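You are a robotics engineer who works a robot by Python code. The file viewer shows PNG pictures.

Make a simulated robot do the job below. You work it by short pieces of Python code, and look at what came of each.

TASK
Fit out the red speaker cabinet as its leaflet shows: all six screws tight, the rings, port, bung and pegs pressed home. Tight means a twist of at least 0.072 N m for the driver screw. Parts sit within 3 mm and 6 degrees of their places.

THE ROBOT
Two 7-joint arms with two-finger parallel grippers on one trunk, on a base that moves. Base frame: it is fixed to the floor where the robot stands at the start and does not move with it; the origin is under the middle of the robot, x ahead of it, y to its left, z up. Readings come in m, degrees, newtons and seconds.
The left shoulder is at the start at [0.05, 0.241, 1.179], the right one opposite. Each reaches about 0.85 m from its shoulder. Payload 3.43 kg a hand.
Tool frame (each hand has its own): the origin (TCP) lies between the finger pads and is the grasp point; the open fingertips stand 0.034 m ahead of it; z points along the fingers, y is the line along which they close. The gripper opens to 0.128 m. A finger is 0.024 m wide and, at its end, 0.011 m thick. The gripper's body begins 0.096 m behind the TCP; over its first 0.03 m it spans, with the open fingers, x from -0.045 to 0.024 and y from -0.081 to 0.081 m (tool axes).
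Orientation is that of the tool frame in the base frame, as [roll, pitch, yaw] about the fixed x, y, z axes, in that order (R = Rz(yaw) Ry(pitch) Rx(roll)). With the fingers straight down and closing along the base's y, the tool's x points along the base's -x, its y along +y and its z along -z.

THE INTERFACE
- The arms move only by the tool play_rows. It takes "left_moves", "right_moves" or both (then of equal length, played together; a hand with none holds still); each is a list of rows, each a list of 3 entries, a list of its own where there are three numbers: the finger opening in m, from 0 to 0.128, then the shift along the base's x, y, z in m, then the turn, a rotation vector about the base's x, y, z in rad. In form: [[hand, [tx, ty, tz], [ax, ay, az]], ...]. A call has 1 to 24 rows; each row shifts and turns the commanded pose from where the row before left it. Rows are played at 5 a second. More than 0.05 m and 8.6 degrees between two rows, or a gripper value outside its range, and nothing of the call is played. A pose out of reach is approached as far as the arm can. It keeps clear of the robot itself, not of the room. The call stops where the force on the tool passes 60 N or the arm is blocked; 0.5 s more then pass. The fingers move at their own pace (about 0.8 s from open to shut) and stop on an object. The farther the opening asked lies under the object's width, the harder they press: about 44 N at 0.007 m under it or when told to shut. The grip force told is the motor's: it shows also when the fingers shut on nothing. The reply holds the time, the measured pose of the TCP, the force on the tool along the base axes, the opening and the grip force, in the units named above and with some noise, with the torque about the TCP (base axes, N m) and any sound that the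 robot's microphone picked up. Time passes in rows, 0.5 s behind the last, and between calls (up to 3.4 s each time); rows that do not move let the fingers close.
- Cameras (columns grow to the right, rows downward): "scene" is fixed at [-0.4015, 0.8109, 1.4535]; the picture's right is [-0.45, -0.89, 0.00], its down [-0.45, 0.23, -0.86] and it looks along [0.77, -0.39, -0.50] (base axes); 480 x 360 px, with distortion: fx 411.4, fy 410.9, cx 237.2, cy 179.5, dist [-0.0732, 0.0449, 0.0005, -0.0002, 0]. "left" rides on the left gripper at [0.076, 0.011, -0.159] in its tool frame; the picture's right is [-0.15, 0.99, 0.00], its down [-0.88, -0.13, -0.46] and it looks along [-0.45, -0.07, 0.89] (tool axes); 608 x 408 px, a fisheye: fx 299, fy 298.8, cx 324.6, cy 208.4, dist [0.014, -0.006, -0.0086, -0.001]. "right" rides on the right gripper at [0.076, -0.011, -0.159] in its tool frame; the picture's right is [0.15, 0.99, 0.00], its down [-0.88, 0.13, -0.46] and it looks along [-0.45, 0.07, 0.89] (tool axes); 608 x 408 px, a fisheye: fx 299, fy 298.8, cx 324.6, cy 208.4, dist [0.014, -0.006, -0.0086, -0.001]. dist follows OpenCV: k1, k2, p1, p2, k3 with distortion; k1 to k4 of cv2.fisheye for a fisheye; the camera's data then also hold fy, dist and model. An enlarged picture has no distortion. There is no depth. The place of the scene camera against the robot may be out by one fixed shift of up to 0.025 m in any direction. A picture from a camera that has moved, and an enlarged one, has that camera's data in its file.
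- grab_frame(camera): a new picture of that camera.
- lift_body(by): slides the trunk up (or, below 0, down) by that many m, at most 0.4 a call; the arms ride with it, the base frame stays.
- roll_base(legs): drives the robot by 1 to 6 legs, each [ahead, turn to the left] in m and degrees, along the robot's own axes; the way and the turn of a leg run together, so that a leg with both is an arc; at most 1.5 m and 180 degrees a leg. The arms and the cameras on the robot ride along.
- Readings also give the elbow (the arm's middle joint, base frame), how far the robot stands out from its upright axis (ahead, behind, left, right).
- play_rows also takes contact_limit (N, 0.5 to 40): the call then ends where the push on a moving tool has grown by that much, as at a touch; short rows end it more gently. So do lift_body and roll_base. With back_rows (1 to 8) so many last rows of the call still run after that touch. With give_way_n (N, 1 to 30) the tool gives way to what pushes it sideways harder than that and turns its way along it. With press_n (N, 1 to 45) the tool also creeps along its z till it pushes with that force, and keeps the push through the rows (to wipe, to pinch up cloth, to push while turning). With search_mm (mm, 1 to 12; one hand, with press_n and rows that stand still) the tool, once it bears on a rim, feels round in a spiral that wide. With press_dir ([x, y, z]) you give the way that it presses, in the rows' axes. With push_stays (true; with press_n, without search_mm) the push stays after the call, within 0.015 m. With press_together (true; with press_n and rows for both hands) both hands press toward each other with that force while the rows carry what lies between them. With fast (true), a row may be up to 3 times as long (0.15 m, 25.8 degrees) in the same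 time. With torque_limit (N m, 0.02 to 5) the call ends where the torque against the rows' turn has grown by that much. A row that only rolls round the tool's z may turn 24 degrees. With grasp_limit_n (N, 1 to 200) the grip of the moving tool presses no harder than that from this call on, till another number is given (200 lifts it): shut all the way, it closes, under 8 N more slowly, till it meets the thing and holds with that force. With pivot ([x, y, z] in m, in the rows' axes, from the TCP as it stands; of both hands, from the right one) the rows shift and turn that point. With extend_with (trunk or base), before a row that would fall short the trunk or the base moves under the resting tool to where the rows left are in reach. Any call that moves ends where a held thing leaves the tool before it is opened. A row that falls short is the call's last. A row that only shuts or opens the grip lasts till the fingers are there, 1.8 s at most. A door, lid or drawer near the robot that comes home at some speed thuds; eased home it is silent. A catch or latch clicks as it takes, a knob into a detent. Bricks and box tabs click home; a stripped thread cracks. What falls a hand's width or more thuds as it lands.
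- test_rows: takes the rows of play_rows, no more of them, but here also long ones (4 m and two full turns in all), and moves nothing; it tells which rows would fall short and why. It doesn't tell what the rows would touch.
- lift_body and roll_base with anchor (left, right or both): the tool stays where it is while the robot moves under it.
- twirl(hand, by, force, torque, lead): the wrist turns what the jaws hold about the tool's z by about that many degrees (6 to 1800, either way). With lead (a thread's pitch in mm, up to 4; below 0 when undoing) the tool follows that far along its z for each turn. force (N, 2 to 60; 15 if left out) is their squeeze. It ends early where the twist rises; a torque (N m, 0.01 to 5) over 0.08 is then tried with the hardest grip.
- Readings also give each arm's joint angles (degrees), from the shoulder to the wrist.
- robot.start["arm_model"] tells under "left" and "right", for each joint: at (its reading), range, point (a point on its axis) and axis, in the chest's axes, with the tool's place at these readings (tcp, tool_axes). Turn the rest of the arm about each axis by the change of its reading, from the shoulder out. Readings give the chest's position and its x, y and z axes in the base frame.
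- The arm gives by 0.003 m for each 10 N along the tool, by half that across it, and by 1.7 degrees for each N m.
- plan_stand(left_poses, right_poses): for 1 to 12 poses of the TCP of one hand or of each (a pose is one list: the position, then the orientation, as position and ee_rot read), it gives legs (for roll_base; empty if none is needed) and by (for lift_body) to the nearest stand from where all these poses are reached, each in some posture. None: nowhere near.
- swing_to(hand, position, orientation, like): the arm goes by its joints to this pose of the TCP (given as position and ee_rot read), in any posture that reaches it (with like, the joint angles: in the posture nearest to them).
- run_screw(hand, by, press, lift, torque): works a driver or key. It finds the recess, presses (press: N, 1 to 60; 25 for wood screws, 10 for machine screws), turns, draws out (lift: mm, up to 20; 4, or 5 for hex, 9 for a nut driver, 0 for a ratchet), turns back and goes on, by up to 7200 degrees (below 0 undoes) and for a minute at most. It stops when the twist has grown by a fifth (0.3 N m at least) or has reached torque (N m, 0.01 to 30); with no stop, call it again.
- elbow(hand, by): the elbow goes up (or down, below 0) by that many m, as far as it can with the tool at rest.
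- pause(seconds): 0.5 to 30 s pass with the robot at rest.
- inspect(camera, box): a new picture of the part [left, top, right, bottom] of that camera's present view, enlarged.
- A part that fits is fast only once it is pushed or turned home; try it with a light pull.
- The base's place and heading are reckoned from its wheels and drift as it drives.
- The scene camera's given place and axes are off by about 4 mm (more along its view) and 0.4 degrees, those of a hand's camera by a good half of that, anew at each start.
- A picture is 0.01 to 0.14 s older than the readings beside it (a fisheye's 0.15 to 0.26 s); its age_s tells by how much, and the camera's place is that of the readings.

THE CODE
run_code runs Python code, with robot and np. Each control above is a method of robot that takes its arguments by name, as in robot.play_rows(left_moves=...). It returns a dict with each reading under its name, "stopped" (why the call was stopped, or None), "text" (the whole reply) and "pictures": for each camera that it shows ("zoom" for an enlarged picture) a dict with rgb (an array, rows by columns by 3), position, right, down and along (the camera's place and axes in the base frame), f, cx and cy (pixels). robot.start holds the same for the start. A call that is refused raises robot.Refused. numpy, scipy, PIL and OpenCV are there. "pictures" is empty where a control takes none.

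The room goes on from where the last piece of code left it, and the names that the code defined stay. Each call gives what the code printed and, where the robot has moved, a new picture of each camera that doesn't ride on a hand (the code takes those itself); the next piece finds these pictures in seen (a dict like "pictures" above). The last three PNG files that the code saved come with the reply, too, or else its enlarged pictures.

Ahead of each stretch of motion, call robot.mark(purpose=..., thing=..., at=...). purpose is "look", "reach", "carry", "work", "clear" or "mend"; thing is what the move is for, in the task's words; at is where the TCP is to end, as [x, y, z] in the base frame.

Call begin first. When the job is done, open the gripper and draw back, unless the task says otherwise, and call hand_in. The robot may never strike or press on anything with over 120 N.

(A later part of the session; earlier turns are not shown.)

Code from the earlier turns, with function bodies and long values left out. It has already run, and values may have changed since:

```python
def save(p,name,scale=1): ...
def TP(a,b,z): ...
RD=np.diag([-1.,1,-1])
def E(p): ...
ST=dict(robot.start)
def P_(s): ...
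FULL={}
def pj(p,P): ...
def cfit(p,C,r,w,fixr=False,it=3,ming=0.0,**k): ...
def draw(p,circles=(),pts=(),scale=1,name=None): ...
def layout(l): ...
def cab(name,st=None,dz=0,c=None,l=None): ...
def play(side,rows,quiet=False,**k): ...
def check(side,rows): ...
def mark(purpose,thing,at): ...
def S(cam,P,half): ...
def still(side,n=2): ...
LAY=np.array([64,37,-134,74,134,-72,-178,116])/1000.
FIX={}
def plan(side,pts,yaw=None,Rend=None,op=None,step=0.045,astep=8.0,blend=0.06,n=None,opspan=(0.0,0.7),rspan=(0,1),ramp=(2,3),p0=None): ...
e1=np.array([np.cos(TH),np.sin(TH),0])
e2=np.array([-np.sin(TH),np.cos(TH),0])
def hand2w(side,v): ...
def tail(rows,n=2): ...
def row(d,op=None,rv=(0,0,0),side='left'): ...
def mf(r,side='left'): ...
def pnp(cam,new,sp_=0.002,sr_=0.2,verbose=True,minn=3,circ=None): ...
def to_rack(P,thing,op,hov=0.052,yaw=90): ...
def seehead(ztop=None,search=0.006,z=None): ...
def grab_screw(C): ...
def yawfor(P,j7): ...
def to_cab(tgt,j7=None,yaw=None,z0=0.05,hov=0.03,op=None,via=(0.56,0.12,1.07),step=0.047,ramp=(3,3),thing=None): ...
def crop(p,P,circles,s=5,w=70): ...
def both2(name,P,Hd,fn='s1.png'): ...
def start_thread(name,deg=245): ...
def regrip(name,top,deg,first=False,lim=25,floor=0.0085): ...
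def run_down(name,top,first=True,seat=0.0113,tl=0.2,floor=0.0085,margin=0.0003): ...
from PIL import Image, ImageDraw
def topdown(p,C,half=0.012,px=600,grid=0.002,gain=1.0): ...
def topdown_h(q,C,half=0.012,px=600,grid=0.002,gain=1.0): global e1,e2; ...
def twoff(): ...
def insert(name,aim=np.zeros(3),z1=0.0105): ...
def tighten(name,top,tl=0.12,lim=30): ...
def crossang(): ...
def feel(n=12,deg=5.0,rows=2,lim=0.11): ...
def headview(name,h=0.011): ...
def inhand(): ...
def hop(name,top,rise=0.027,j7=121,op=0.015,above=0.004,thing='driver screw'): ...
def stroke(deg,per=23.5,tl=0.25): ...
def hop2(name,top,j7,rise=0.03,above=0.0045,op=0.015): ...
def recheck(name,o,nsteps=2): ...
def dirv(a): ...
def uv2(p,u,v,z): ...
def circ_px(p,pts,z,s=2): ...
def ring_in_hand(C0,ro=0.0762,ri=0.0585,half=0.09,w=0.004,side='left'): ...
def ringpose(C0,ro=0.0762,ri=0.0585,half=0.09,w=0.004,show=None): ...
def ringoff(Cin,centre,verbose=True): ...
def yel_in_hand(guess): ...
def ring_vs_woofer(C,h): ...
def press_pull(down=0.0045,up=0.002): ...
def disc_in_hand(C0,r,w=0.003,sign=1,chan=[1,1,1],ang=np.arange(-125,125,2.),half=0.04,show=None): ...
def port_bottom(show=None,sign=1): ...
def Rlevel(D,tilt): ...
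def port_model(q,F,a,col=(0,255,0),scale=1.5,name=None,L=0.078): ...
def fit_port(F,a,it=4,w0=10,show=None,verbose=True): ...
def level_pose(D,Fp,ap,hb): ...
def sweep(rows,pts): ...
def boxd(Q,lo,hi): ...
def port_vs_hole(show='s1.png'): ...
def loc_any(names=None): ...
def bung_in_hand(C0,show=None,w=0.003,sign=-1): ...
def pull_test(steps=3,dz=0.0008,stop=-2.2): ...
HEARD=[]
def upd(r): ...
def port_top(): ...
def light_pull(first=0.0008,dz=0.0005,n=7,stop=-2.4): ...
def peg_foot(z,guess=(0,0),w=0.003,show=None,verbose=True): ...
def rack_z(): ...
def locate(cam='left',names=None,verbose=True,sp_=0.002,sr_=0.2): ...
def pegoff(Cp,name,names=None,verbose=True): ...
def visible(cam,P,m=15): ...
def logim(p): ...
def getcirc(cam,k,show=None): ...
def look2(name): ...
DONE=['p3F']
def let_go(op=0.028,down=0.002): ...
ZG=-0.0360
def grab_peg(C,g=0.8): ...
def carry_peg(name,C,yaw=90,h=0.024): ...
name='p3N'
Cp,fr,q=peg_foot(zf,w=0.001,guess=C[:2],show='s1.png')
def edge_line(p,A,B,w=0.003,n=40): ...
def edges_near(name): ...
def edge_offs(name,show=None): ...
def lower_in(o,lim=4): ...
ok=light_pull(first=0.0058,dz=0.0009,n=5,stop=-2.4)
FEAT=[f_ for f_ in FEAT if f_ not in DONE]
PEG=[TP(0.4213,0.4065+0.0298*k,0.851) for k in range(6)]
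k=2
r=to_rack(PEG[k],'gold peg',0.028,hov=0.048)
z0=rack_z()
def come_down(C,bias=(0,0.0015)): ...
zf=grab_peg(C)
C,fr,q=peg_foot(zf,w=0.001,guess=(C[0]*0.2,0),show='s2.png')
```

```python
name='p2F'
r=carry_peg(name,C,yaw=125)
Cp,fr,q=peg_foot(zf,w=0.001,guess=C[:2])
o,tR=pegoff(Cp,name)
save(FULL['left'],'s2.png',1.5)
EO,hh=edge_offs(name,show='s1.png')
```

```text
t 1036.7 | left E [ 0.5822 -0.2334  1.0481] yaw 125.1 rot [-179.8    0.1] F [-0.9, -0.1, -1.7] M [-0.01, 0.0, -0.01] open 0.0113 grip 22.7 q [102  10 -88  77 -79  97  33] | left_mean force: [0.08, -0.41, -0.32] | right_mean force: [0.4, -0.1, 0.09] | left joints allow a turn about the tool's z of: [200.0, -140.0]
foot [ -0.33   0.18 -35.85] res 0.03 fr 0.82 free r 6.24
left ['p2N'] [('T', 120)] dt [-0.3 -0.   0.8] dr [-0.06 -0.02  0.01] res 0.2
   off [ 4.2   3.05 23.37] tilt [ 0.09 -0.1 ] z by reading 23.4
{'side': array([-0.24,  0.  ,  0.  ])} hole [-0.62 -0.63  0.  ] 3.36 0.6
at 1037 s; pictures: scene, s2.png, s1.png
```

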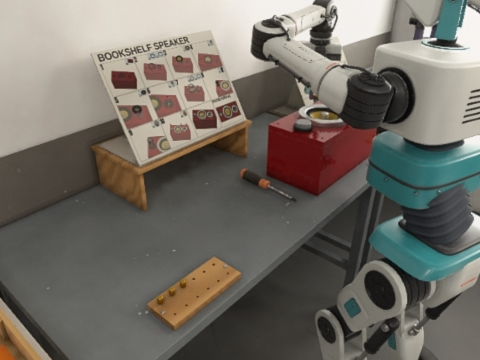

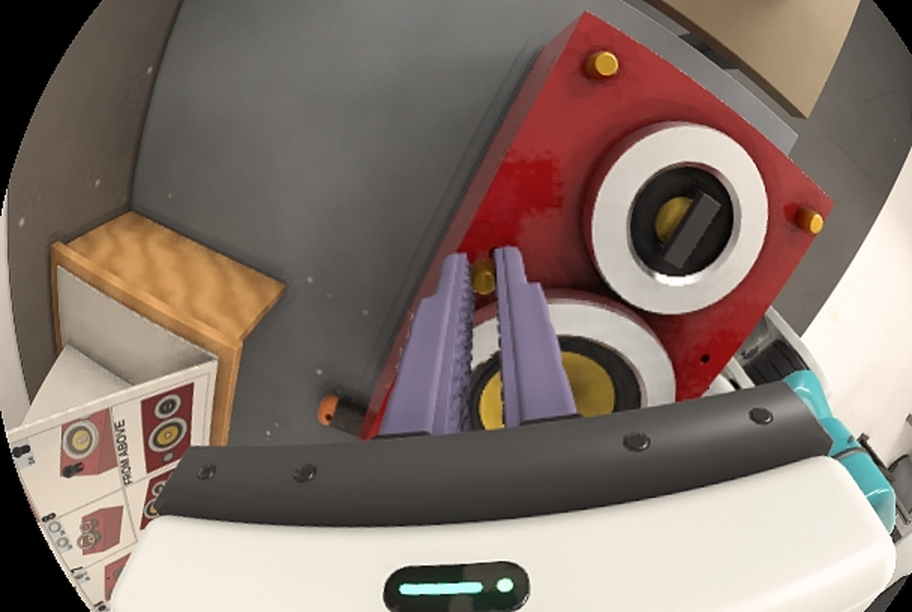

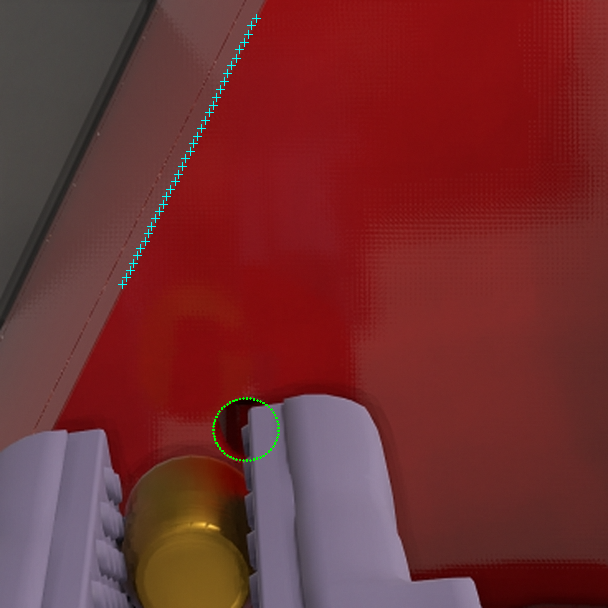

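```python
p=S('left',cab(name),0.012); topdown(p,cab(name),half=0.008,px=640,grid=0.001,gain=1.8).save('s1.png')
def getpeg(cam,nm,show=None):
    Cc=cab(nm)
    if not visible(cam,Cc,25): return None
    p=S(cam,Cc+[0,0,0.005],0.016); az=np.degrees(np.arctan2(*(p['position']-Cc)[1::-1]))
    try: C1,r1,res,fr,Q=cfit(p,Cc,0.0065,0.0025,ang=az+np.arange(-80,81,4.),chan=[0.2,1,-0.6],sign=-1,fixr=True,it=4,ming=0.5)
    except Exception as e: return None
    if show: draw(p,[(C1,0.0065)],name=show)
    return C1,res,fr,p
for nm,sh in (('p3F','s2.png'),('p3N','s3.png')):
    g=getpeg('left',nm,show=sh); print(nm,np.round(E(g[0]-cab(nm))*1000,2),g[1:3])
```

```text
p3F [-0.51 -0.46  0.  ] (0.01666574621803519, 1.0)
p3N [-0.71 -0.2   0.  ] (0.11927633545231499, 0.8108108108108109)
at 1037 s; pictures: s1.png, s2.png, s3.png
```

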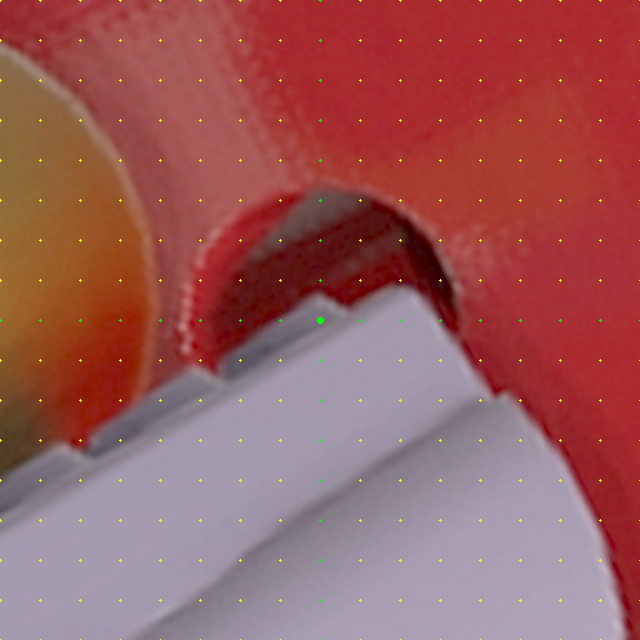

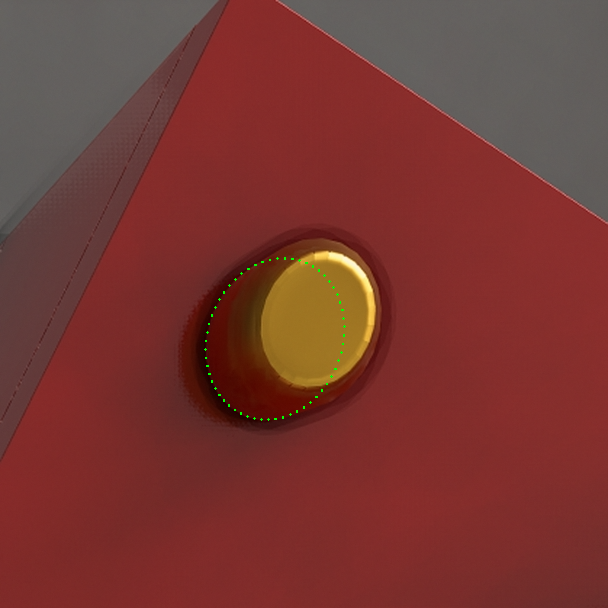

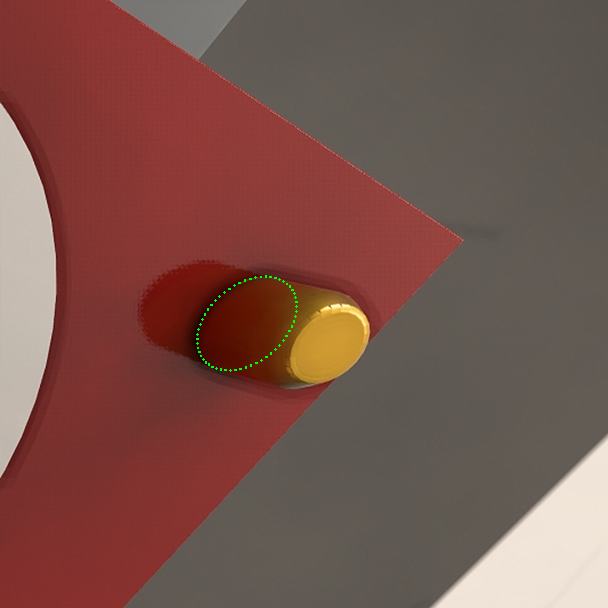

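```python
locate('left'); locate('right')
def pegtop(cam,nm,z,show=None):
    Cc=cab(nm,dz=z); p=S(cam,cab(nm,dz=0.007),0.016)
    C1,r1,res,fr,Q=cfit(p,Cc,0.0050,0.0015,chan=[0.5,1,-0.3],sign=-1,it=4,ming=0.5,n=90)
    if show: draw(p,[(C1,r1),(cab(nm),0.0065)],name=show)
    return C1,r1,res,fr,p
for nm in ('p3F','p3N'):
    rays=[]
    for cam in ('left','right'):
        C1,r1,res,fr,p=pegtop(cam,nm,0.0145,show={'p3Fright':'s1.png','p3Nright':'s2.png','p3Fleft':'s3.png'}.get(nm+cam)); d=C1-p['position']; rays.append((np.array(p['position']),d/np.linalg.norm(d)))
        print(nm,cam,np.round(E(C1-cab(nm))*1000,2),round(r1*1000,2),round(res,3),round(fr,2))
    A=sum(np.eye(3)-np.outer(d,d) for _,d in rays); b=sum((np.eye(3)-np.outer(d,d))@o_ for o_,d in rays); X=np.linalg.solve(A,b); print(' stereo',np.round(E(X-cab(nm))*1000,2))
```

```text
left ['p2N'] [('T', 120)] dt [-0.3 -0.   0.8] dr [-0.07 -0.02  0.01] res 0.2
right ['p2N', 'p2F'] [('T', 101)] dt [0.8 2.6 1.5] dr [-0.1   0.1   0.18] res 0.9
p3F left [-0.42 -0.73 14.5 ] 5.01 0.021 1.0
p3F right [ 0.74  0.03 14.5 ] 5.14 0.072 0.87
 stereo [-0.21 -0.56 15.49]
p3N left [-0.05 -0.44 14.5 ] 4.92 0.071 0.84
p3N right [-0.04 -0.62 14.5 ] 5.19 0.082 0.84
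 stereo [-0.04 -0.51 14.45]
at 1037 s; pictures: s3.png, s1.png, s2.png
```

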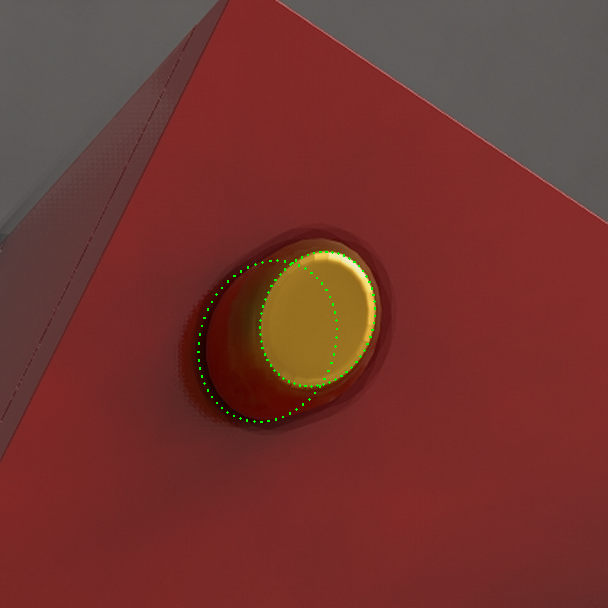

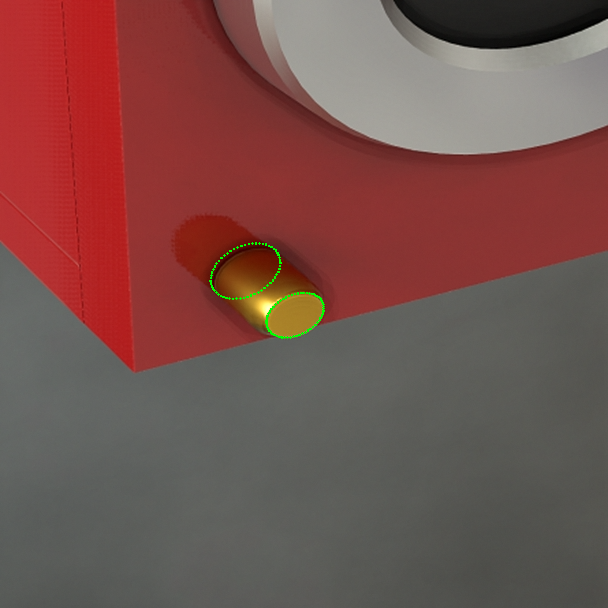

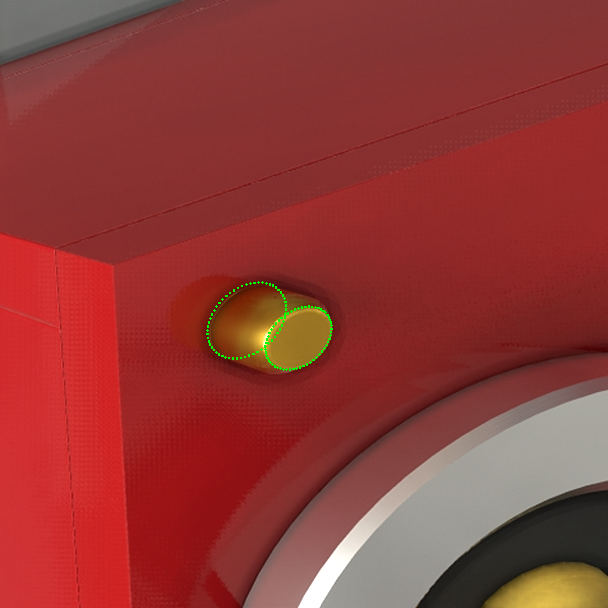

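```python
ims=[]
for nm in ('p3F','p3N'):
    p=S('right',cab(nm,dz=0.005),0.008); u,v=pj(p,cab(nm,dz=0.004))
    im=Image.fromarray(np.asarray(p['rgb']).astype(np.uint8)).crop((int(u-110),int(v-110),int(u+110),int(v+110))).resize((660,660),Image.BICUBIC)
    ims.append(np.clip(255*(np.asarray(im)/255.)**(1/1.5),0,255).astype(np.uint8))
Image.fromarray(np.hstack(ims)).save('s1.png')
print(HEARD)
```

```text
[(924.9, 'snap'), (932.1, 'pop'), (938.2, 'snap'), (954.3, 'pop'), (960.8, 'snap'), (996.0, 'snap'), (1018.4, 'snap')]
at 1037 s; pictures: s1.png
```

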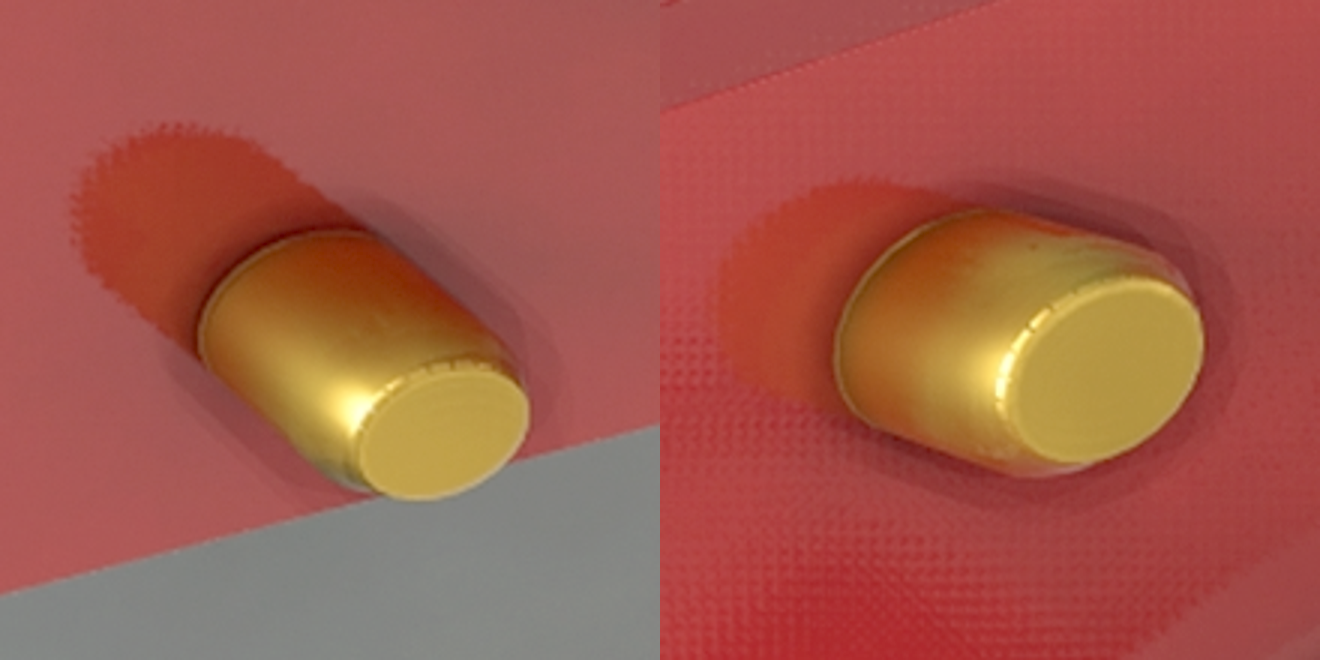

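```python
def local_shift(cam,nm):
    u,v=layout(LAY)[nm]; su=np.sign(u); p=S(cam,cab(nm),0.035); out=np.zeros(3); got=[]
    L=[(cab((su*0.092,v-0.02)),cab((su*0.092,v+0.02)))]
    if nm[1]=='3': L.append((cab((u-0.016,-0.1998)),cab((u+0.016,-0.1998))))
    if nm[1]=='1': L.append((cab((u-0.016,VEND)),cab((u+0.016,VEND))))
    for A,B in L:
        g=edge_line(p,A,B); got.append(g is not None)
        if g is not None: out+=g[1]*g[2]
    return out,got
VEND=0.156
def peg_height(nm,cams=('left','right')):
    rays=[]
    for cam in cams:
        C1,r1,res,fr,p=pegtop(cam,nm,0.0145); sh,got=local_shift(cam,nm); d=C1-p['position']; rays.append((np.array(p['position'])-sh,d/np.linalg.norm(d)))
        print(nm,cam,np.round(E(C1-sh-cab(nm))*1000,2),'shift',np.round(E(sh)*1000,2)[:2],got,'view',np.round(E(d/-d[2])[:2],2))
    A=sum(np.eye(3)-np.outer(d,d) for _,d in rays); b=sum((np.eye(3)-np.outer(d,d))@o_ for o_,d in rays); X=np.linalg.solve(A,b); print(' stereo',np.round(E(X-cab(nm))*1000,2))
for nm in ('p3F','p3N'): peg_height(nm)
Image.new('RGB',(8,8)).save('s1.png')
```

```text
p3F left [-0.22 -0.59 14.5 ] shift [-0.2  -0.13] [True, True] view [-0.19 -0.2 ]
p3F right [ 0.51  0.01 14.5 ] shift [0.23 0.03] [True, True] view [0.93 0.63]
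 stereo [-0.11 -0.44 15.18]
p3N left [-0.06 -0.38 14.5 ] shift [ 0.01 -0.06] [True, True] view [-0.92 -0.2 ]
p3N right [-0.28 -0.95 14.5 ] shift [0.23 0.24] [True, True] view [0.43 0.63]
 stereo [-0.21 -0.58 14.19]
at 1037 s; pictures: s1.png
```

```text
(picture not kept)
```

```python
o,tR=pegoff(Cp,name); hh=np.zeros(3)
d=-(o-hh)*[0.85,0.85,1]+[0,0,0.0115]
r=play('left',tail([row(d*[0.7,0.7,0.4]),row(d*[0.3,0.3,0.4]),row(d*[0,0,0.2])],3),contact_limit=3,quiet=True); print(r['stopped'],mf(r))
o,tR=pegoff(Cp,name); EO2,h2=edge_offs(name,show='s2.png')
p=S('left',cab(name),0.012); topdown(p,cab(name),half=0.008,px=640,grid=0.001,gain=1.8).save('s1.png')
```

```text
left ['p2N'] [('T', 120)] dt [-0.3 -0.   0.8] dr [-0.06 -0.02  0.01] res 0.1
   off [ 4.2   3.05 23.37] tilt [ 0.09 -0.1 ] z by reading 23.4
None [ 0.31  0.1  -0.44]
left ['p2N'] [('T', 120)] dt [ 0.5  0.6 -0.1] dr [-0.02 -0.07  0.1 ] res 0.2
   off [-0.87 -0.33 12.16] tilt [-0.   -0.12] z by reading 12.7
{'side': array([-0.16,  0.  ,  0.  ])} hole [-0.68  0.64  0.  ] 4.16 0.7
at 1038 s; pictures: scene, s2.png, s1.png
```

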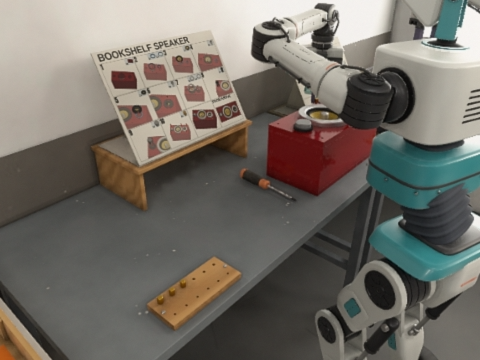

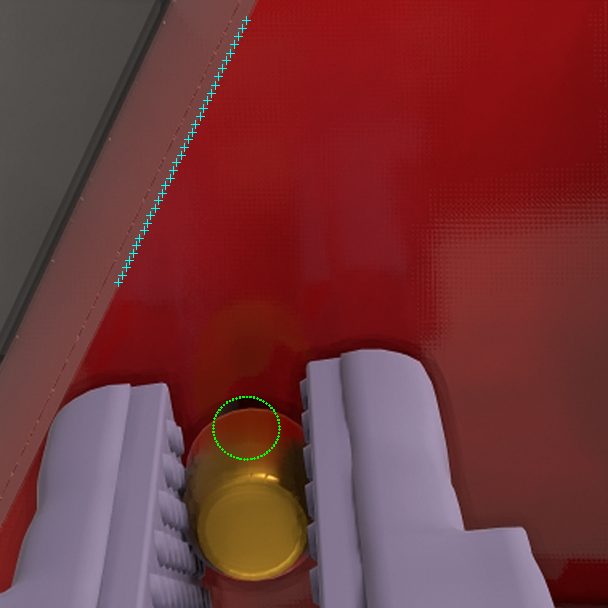

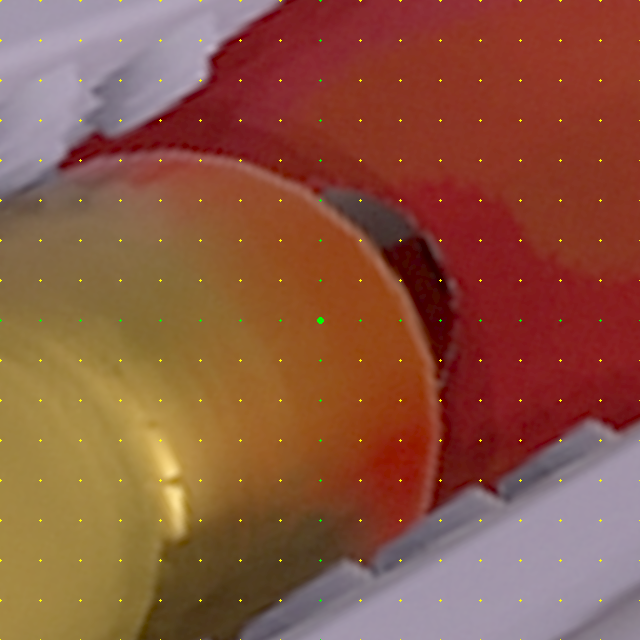

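```python
r=lower_in(o*[1.2,1.2,1])
o,tR=pegoff(Cp,name); look2(name)
```

```text
stopped in row 5 (left hand): the force on the tool changed by as much as was asked; the commanded pose now lies on the row's line, as far along as the tool got [-1.3  0.4  0.3] [0.01, 0.01, 0.01]
left ['p2N'] [('T', 120)] dt [ 0.8  0.6 -0.5] dr [-0.01 -0.11  0.05] res 0.2
   off [-0.05 -0.81  6.58] tilt [ 0.04 -0.09] z by reading 7.1
left ['p2N'] [('T', 120)] dt [ 0.8  0.6 -0.5] dr [-0.01 -0.11  0.05] res 0.2
right ['p2N'] [('T', 105)] dt [0.7 1.9 0.5] dr [0.01 0.05 0.18] res 0.2
TCP over face [-0.14 -0.47 42.43] reading [-2.19 -1.63 42.93]
at 1040 s; pictures: scene, s1.png, s2.png
```

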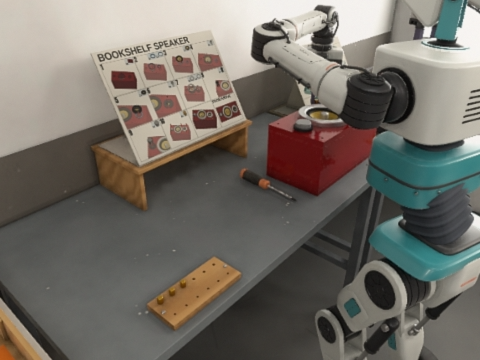

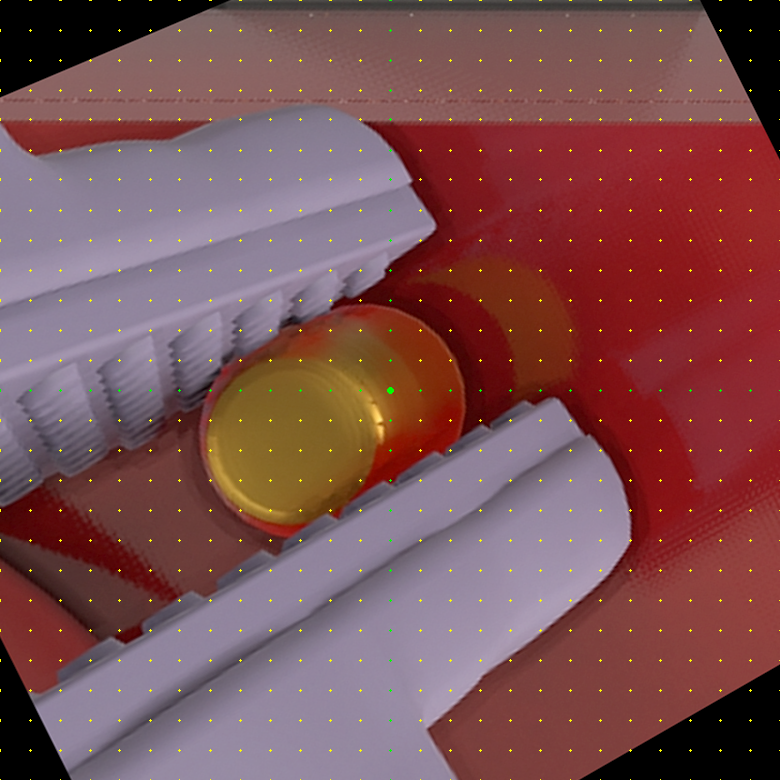

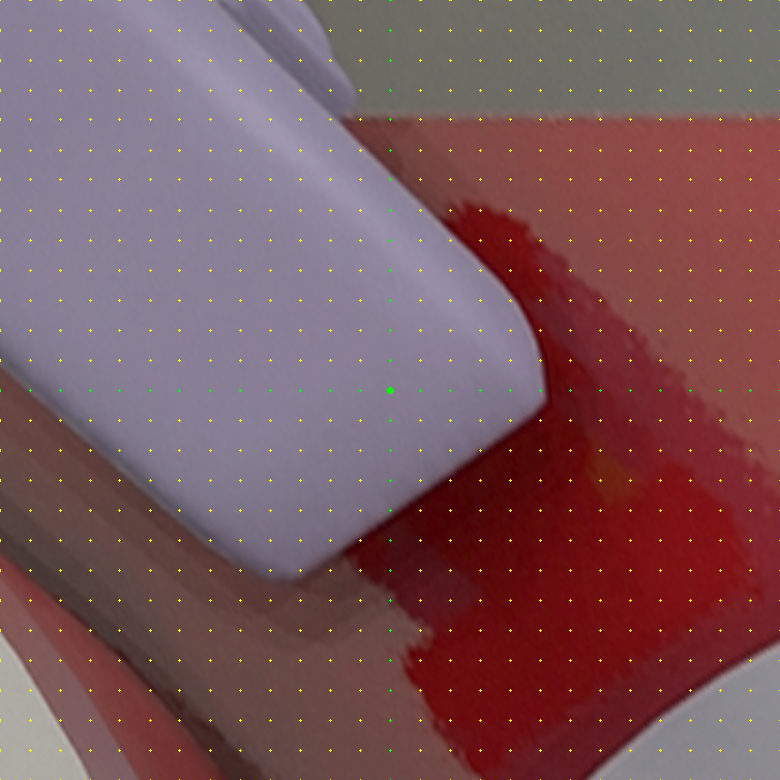

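```python
r=play('left',[row(-o*[1,1,0])]+still('left',1),quiet=True)
r=play('left',still('left',7),press_n=15); print(mf(r))
o,tR=pegoff(Cp,name); look2(name)
```

```text
** heard snap at 1041.8
t 1041.8 | left E [ 0.5784 -0.2359  1.0248] yaw 125.3 rot [-179.8   -0.5] F [1.3, 0.5, 13.5] M [-0.03, -0.03, 0.03] open 0.0113 grip 22.3 q [100  11 -89  79 -81  94  35] | left_mean force: [1.49, -0.18, 9.47] | right_mean force: [0.03, 0.06, -0.04] | left joints allow a turn about the tool's z of: [200.0, -140.0] | heard: snap
[ 1.49 -0.18  9.47]
left ['p2N'] [('T', 120)] dt [ 0.9  0.4 -0.5] dr [0.02 0.   0.01] res 0.0
   off [-0.05 -0.49  0.46] tilt [-0.25 -0.35] z by reading 0.1
left ['p2N'] [('T', 120)] dt [ 0.9  0.4 -0.5] dr [0.02 0.   0.01] res 0.0
right ['p2N'] [('T', 104)] dt [0.1 2.1 1.1] dr [0.04 0.08 0.2 ] res 0.2
TCP over face [-0.32  0.04 36.31] reading [-1.35 -1.96 35.93]
at 1042 s; pictures: scene, s1.png, s2.png
```

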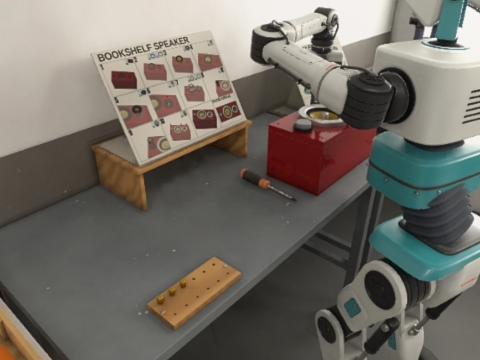

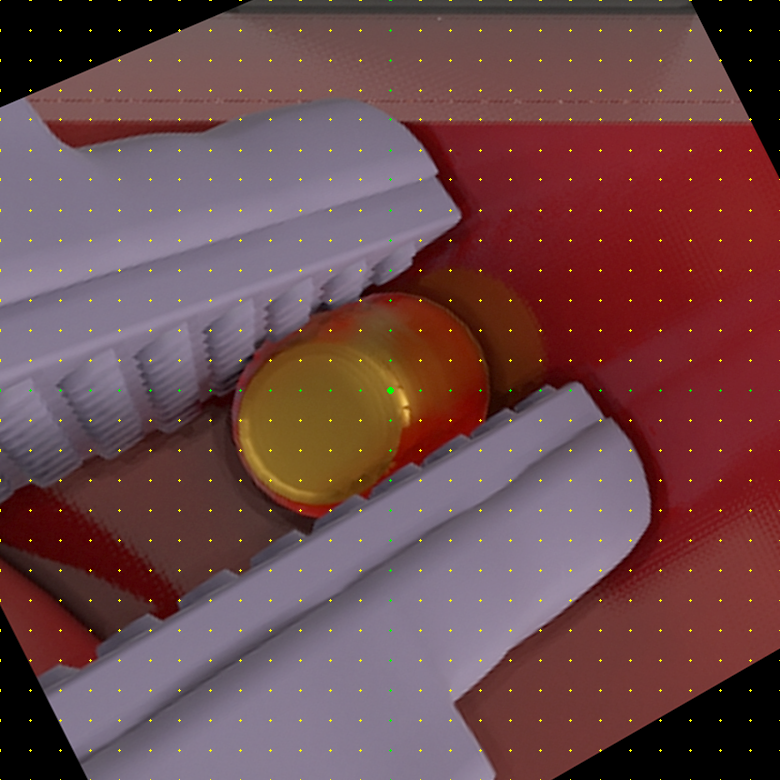

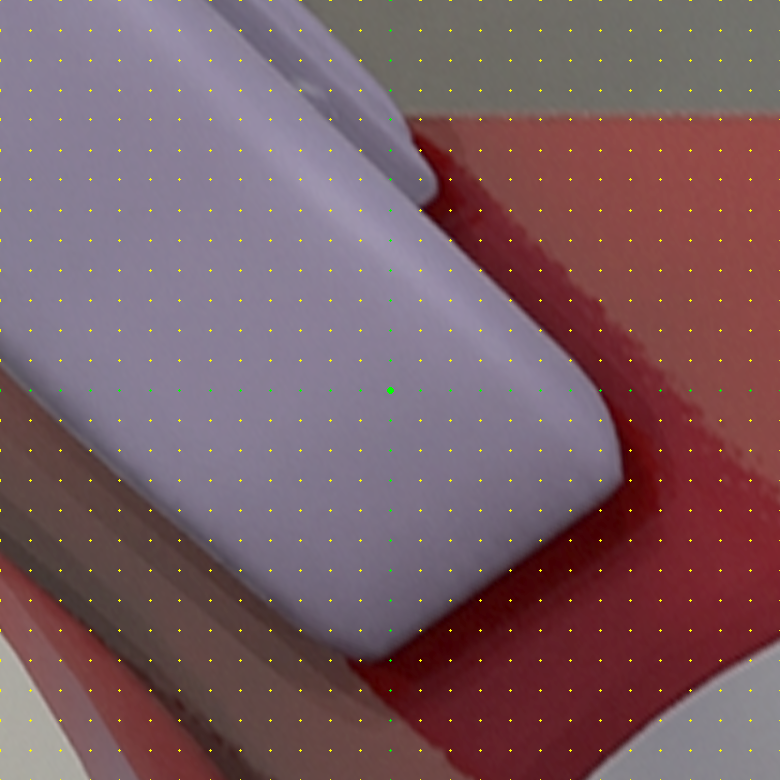

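```python
ok=light_pull(first=0.0062,dz=0.001,n=5,stop=-2.4); print(ok)
o,tR=pegoff(Cp,name); look2(name)
```

```text
pull [0.08 0.4  2.23] 
  pull [0.24 0.1  0.29] 
  pull [ 0.87  1.89 -2.31] 
  pull [ 0.57  2.33 -4.45] 
True
left ['p2N'] [('T', 120)] dt [0.9 1.1 0. ] dr [ 0.01 -0.06  0.01] res 0.2
   off [-0.26 -0.25 -0.18] tilt [ 0.16 -0.14] z by reading -0.1
left ['p2N'] [('T', 120)] dt [0.8 1.1 0. ] dr [ 0.01 -0.06  0.01] res 0.2
right ['p2N'] [('T', 103)] dt [ 0.4  2.6 -0.7] dr [-0.04  0.08  0.21] res 0.1
TCP over face [-0.39  0.03 35.67] reading [-1.24 -2.22 35.73]
at 1045 s; pictures: scene, s1.png, s2.png
```

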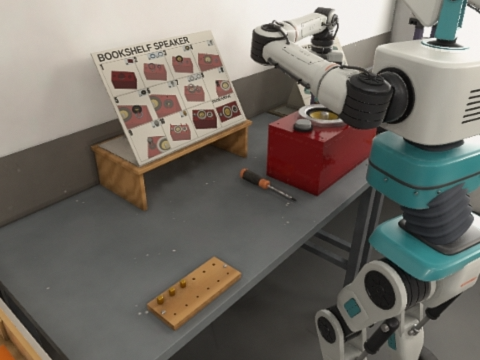

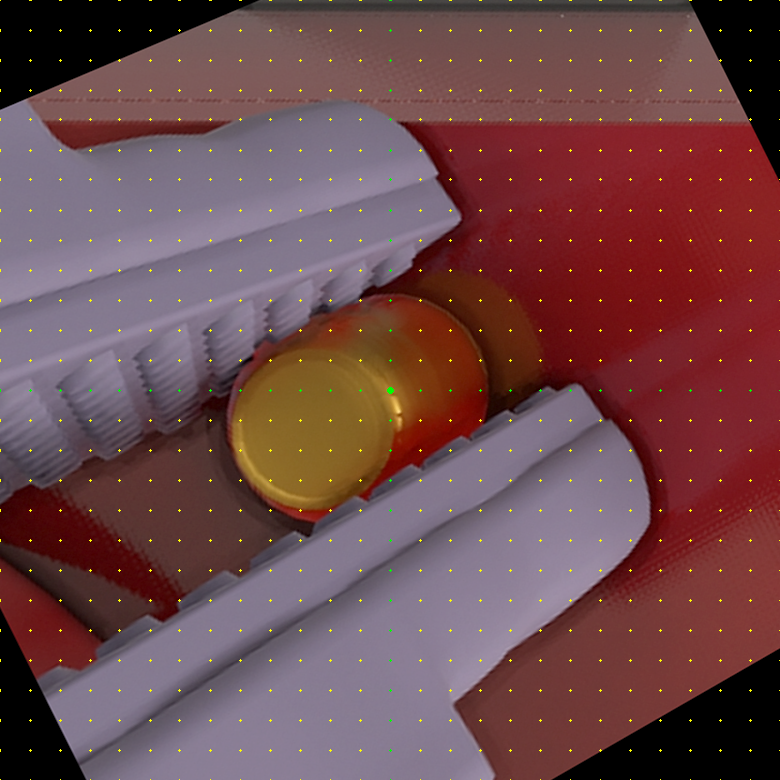

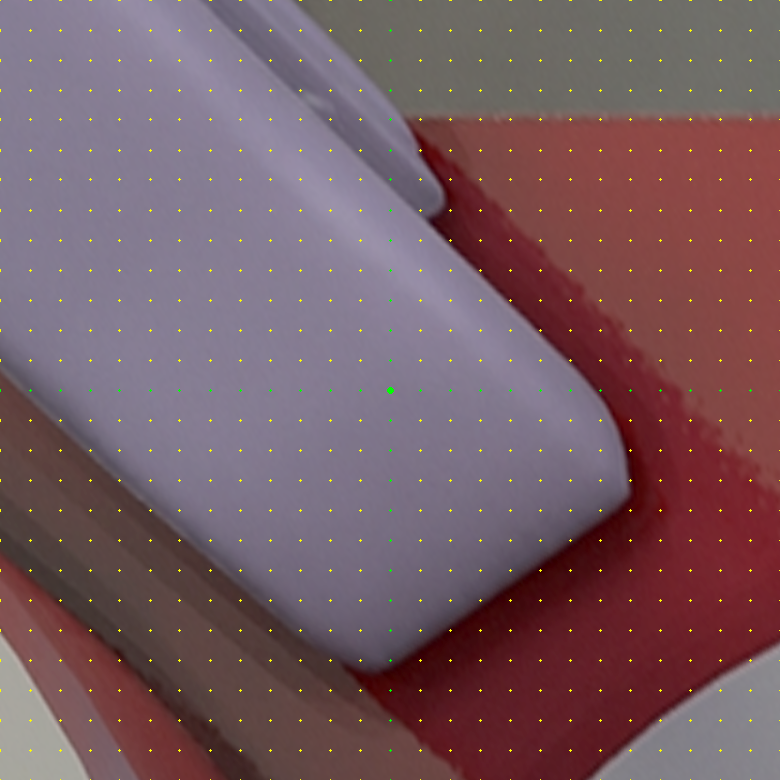

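```python
DONE.append('p2F'); FEAT=[f_ for f_ in FEAT if f_ not in DONE]
let_go(down=0.0022)
name='p3F'; p0=P_('left'); tgt=cab(name,dz=0.060)-0.001*e1-0.0015*e2
mark('reach','gold peg',cab(name,dz=0.039))
rows=plan('left',[p0+[0,0,0.034],tgt+[0,0,0.01],tgt],yaw=(-10,),blend=0.025,ramp=(2,2),step=0.03,rspan=(0.15,1))
pp=p0+np.cumsum([r_[1] for r_ in rows],0); print(np.round([E(x-cab(name))*1000 for x in pp]))
assert check('left',rows)
r=play('left',tail(rows,3))
tp,tR=locate('left'); Cin=RD@tR.T@(cab(name)-tp); print('peg in hand',np.round(Cin*1000,2))
C,fr,q=peg_foot(Cin[2]+0.001,guess=Cin[:2],w=0.001,show='s1.png')
locate('right')
for nm in ('p3F','p3N'): 
    try: peg_height(nm)
    except Exception as e: print(nm,e)
C1,r1,res,fr,p=pegtop('right','p2F',0.0145,show='s2.png'); print(np.round(E(C1-cab('p2F'))*1000,2),r1,fr, local_shift('right','p2F'))
```

```text
open 0.0276 [-0.1, 0.4, -0.1]
[[ -2. 103.  46.]
 [ -2.  96.  64.]
 [ -2.  73.  70.]
 [ -2.  48.  70.]
 [ -1.  23.  70.]
 [ -1.   3.  68.]
 [ -1.  -2.  60.]]
t 1048.5 | left E [ 0.5777 -0.3392  1.0466] yaw 115.0 rot [180.    0.1] F [0.1, 0.5, -0.6] M [-0.01, 0.01, -0.01] open 0.0276 grip 0.0 q [102 -14 -88  43 -81  98  13] | left_mean force: [0.03, 0.26, -0.18] | right_mean force: [-0.09, -0.14, 0.12] | left joints allow a turn about the tool's z of: [180.0, -160.0]
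left [] [('T', 55)] dt [-0.5  0.  -0.4] dr [-0.02 -0.02  0.08] res 0.0
peg in hand [ -1.83   0.97 -59.  ]
foot [ -1.87   0.96 -58.  ] res 0.04 fr 1.00 free r 6.38
right ['p2N'] [('T', 101)] dt [ 0.3  2.7 -0.7] dr [-0.04  0.07  0.23] res 0.1
p3F left [-0.13 -0.33 14.5 ] shift [ 0.13 -0.11] [True, True] view [-0.1   0.36]
p3F right [-9.22 18.01 14.5 ] shift [0.23 0.25] [True, True] view [0.91 0.7 ]
 stereo [-3.92 11.5   8.41]
p3N left [-0.08 -0.53 14.5 ] shift [-0.2   0.11] [True, True] view [-0.84  0.36]
p3N right [-0.3  -0.78 14.5 ] shift [0.22 0.11] [True, True] view [0.43 0.63]
 stereo [-0.21 -0.55 14.29]
[-0.33 -0.43 14.5 ] 0.005207597780777364 0.9605263157894737 (array([0.0003, 0.0001, 0.    ]), [True])
at 1049 s; pictures: scene, s1.png, s2.png
```

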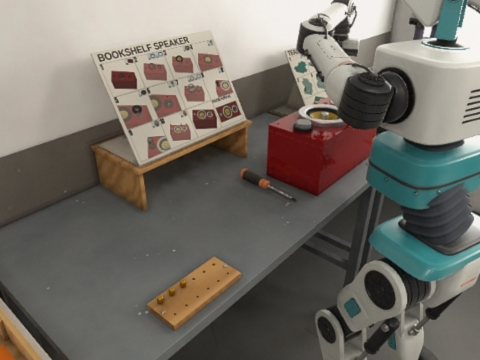

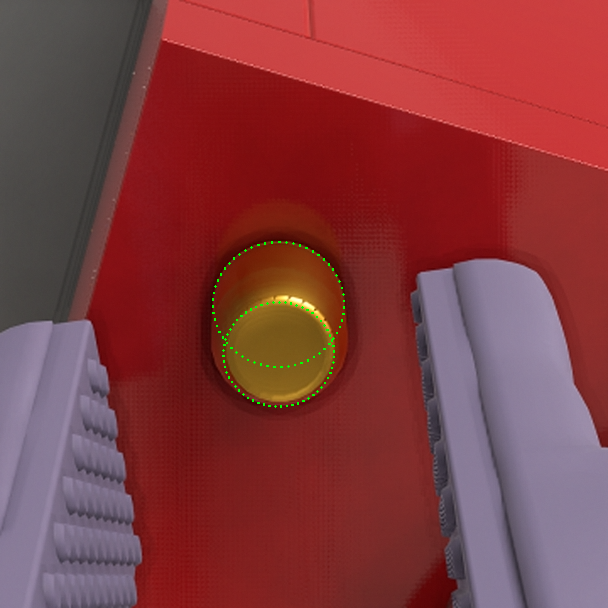

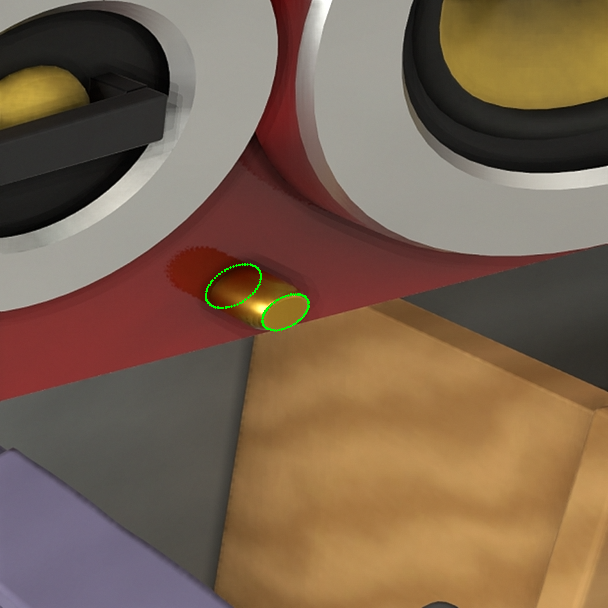

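```python
ZG0=ZG; ZG=-0.0372
d=hand2w('left',[C[0],C[1],0]); d[2]=C[2]-ZG; lat=d*[1,1,0]*0.9; dz=d*[0,0,1]
r=play('left',tail([row(lat*0.7+dz*0.35),row(lat*0.3+dz*0.4),row(dz*0.25)],3),quiet=True); assert not r['stopped']
tp,tR=locate('left'); Cin=RD@tR.T@(cab(name)-tp); print('peg in hand',np.round(Cin*1000,2))
C,fr,q=peg_foot((Cin[2]+cab(name)[2]-P_('left')[2])/2+0.001,guess=Cin[:2],w=0.001,show='s1.png')
```

```text
Traceback (most recent call last):
  File "code286", line 4, in <module>
    tp,tR=locate('left'); Cin=RD@tR.T@(cab(name)-tp); print('peg in hand',np.round(Cin*1000,2))
          ~~~~~~^^^^^^^^
  File "code253", line 22, in locate
    if len(new)+len(cs)<1: raise RuntimeError('no features')
                           ^^^^^^^^^^^^^^^^^^^^^^^^^^^^^^^^^
RuntimeError: no features
at 1050 s; pictures: scene, 4078_zoom.png, 4079_zoom.png, 4080_zoom.png
```

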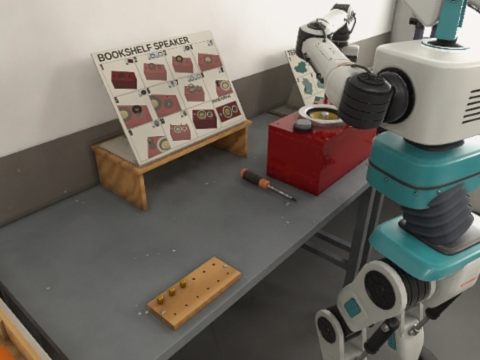

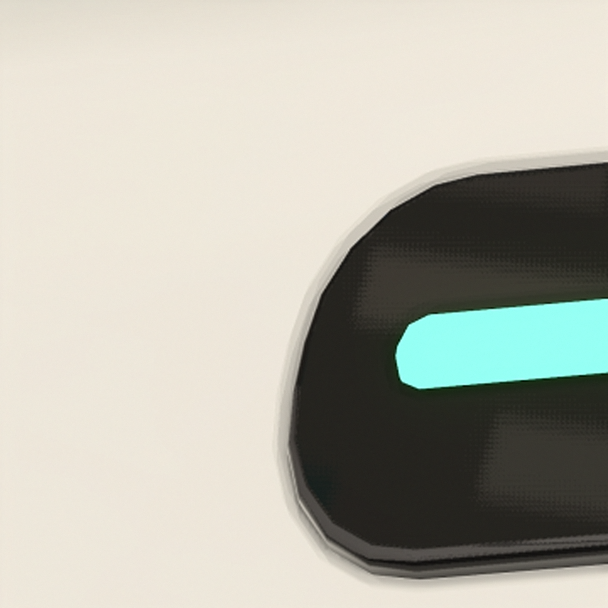

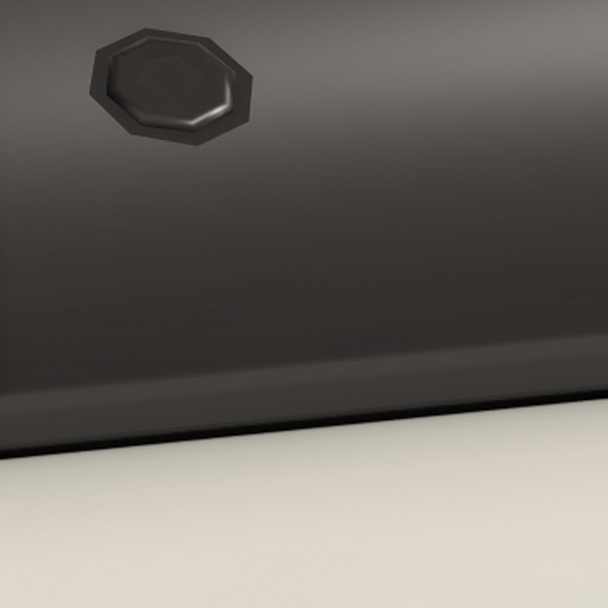

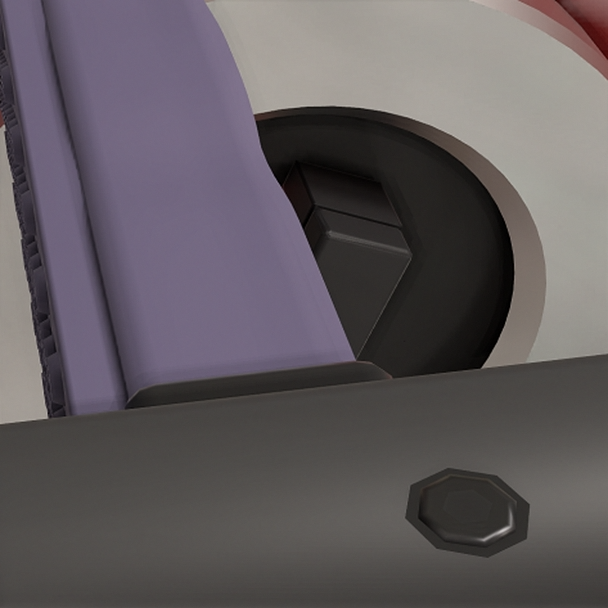

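```python
z=cab(name)[2]+0.001-P_('left')[2]; print(z)
C,fr,q=peg_foot(z,guess=(0,0),w=0.0013,show='s1.png')
```

```text
-0.03723299912708078
foot [ -0.28   0.15 -37.23] res 0.04 fr 1.00 free r 6.39
at 1050 s; pictures: s1.png
```

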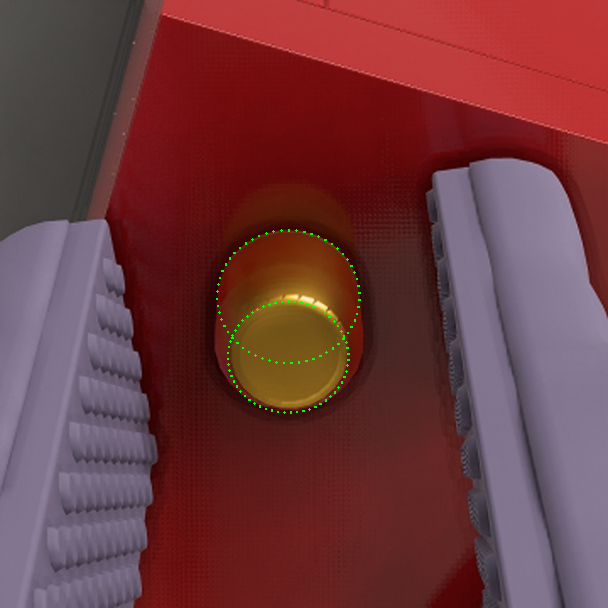

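```python
def corner_gap(nm='p3F'):
    # foot of the peg against the cabinet's corner, in the left picture
    FIX.pop('left',None); sh,got=local_shift('left',nm); p=S('left',cab(nm,dz=0.005)+sh,0.014); az=np.degrees(np.arctan2(*(p['position']-cab(nm))[1::-1]))
    C1,r1,res,fr,Q=cfit(p,cab(nm)+sh,0.00653,0.0012,ang=az+np.arange(-60,61,3.),chan=[1,0.3,-1.6],sign=-1,fixr=True)
    print('foot vs hole',np.round(E(C1-sh-cab(nm))*1000,2)[:2],got,round(fr,2),'TCP z %.1f'%((P_('left')[2]-cab(nm)[2])*1000)); return p
corner_gap()
r=play('left',[row([0,0,0],op=0.004)]*2,grasp_limit_n=25,quiet=True); print(ST['left_opening'],ST['left_grip_force'],ST['left_ft_force'])
mark('work','gold peg',cab(name,dz=0.037))
r=play('left',still('left',6),press_n=15); print(mf(r))
p=corner_gap(); save(p,'s1.png')
```

```text
foot vs hole [0.02 0.19] [True, True] 1.0 TCP z 38.2
0.0116 18.7 [0.7, -0.4, 0.1]
t 1053.4 | left E [ 0.5786 -0.3411  1.0265] yaw 115.0 rot [-180.    -0.4] F [-0.5, 0.6, 15.4] M [0.03, -0.04, 0.02] open 0.0117 grip 25.9 q [100 -13 -89  44 -82  96  14] | left_mean force: [-0.65, 0.82, 13.05] | right_mean force: [0.06, -0.11, 0.01] | left joints allow a turn about the tool's z of: [180.0, -160.0]
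[-0.65  0.82 13.05]
foot vs hole [0.03 0.02] [True, True] 0.9 TCP z 37.6
at 1053 s; pictures: scene, s1.png
```

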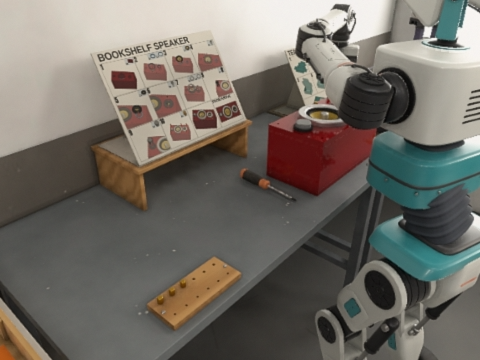

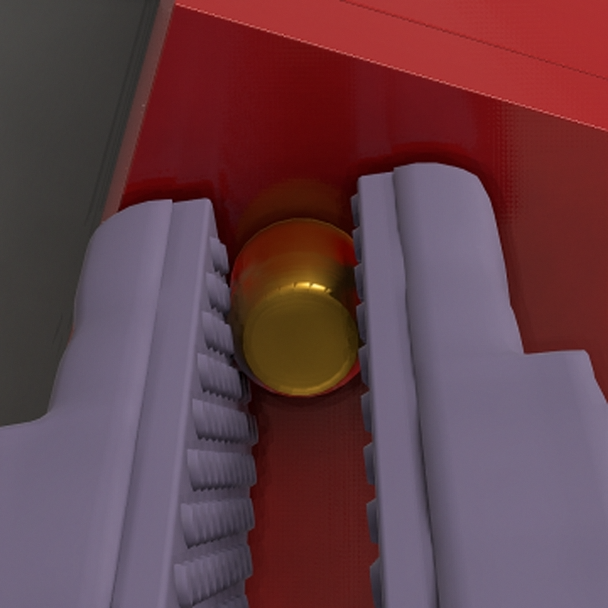

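```python
ok=light_pull(first=0.0068,dz=0.001,n=5,stop=-2.4); print(ok)
p=corner_gap(); save(p,'s1.png')
```

```text
pull [-0.34  0.12 -0.1 ] 
  pull [-0.53 -0.24 -0.57] 
  pull [-1.4   2.01 -2.37] 
  pull [-2.63  1.26 -4.68] 
True
foot vs hole [-0.03  0.07] [True, True] 0.9 TCP z 37.8
at 1058 s; pictures: scene, s1.png
```

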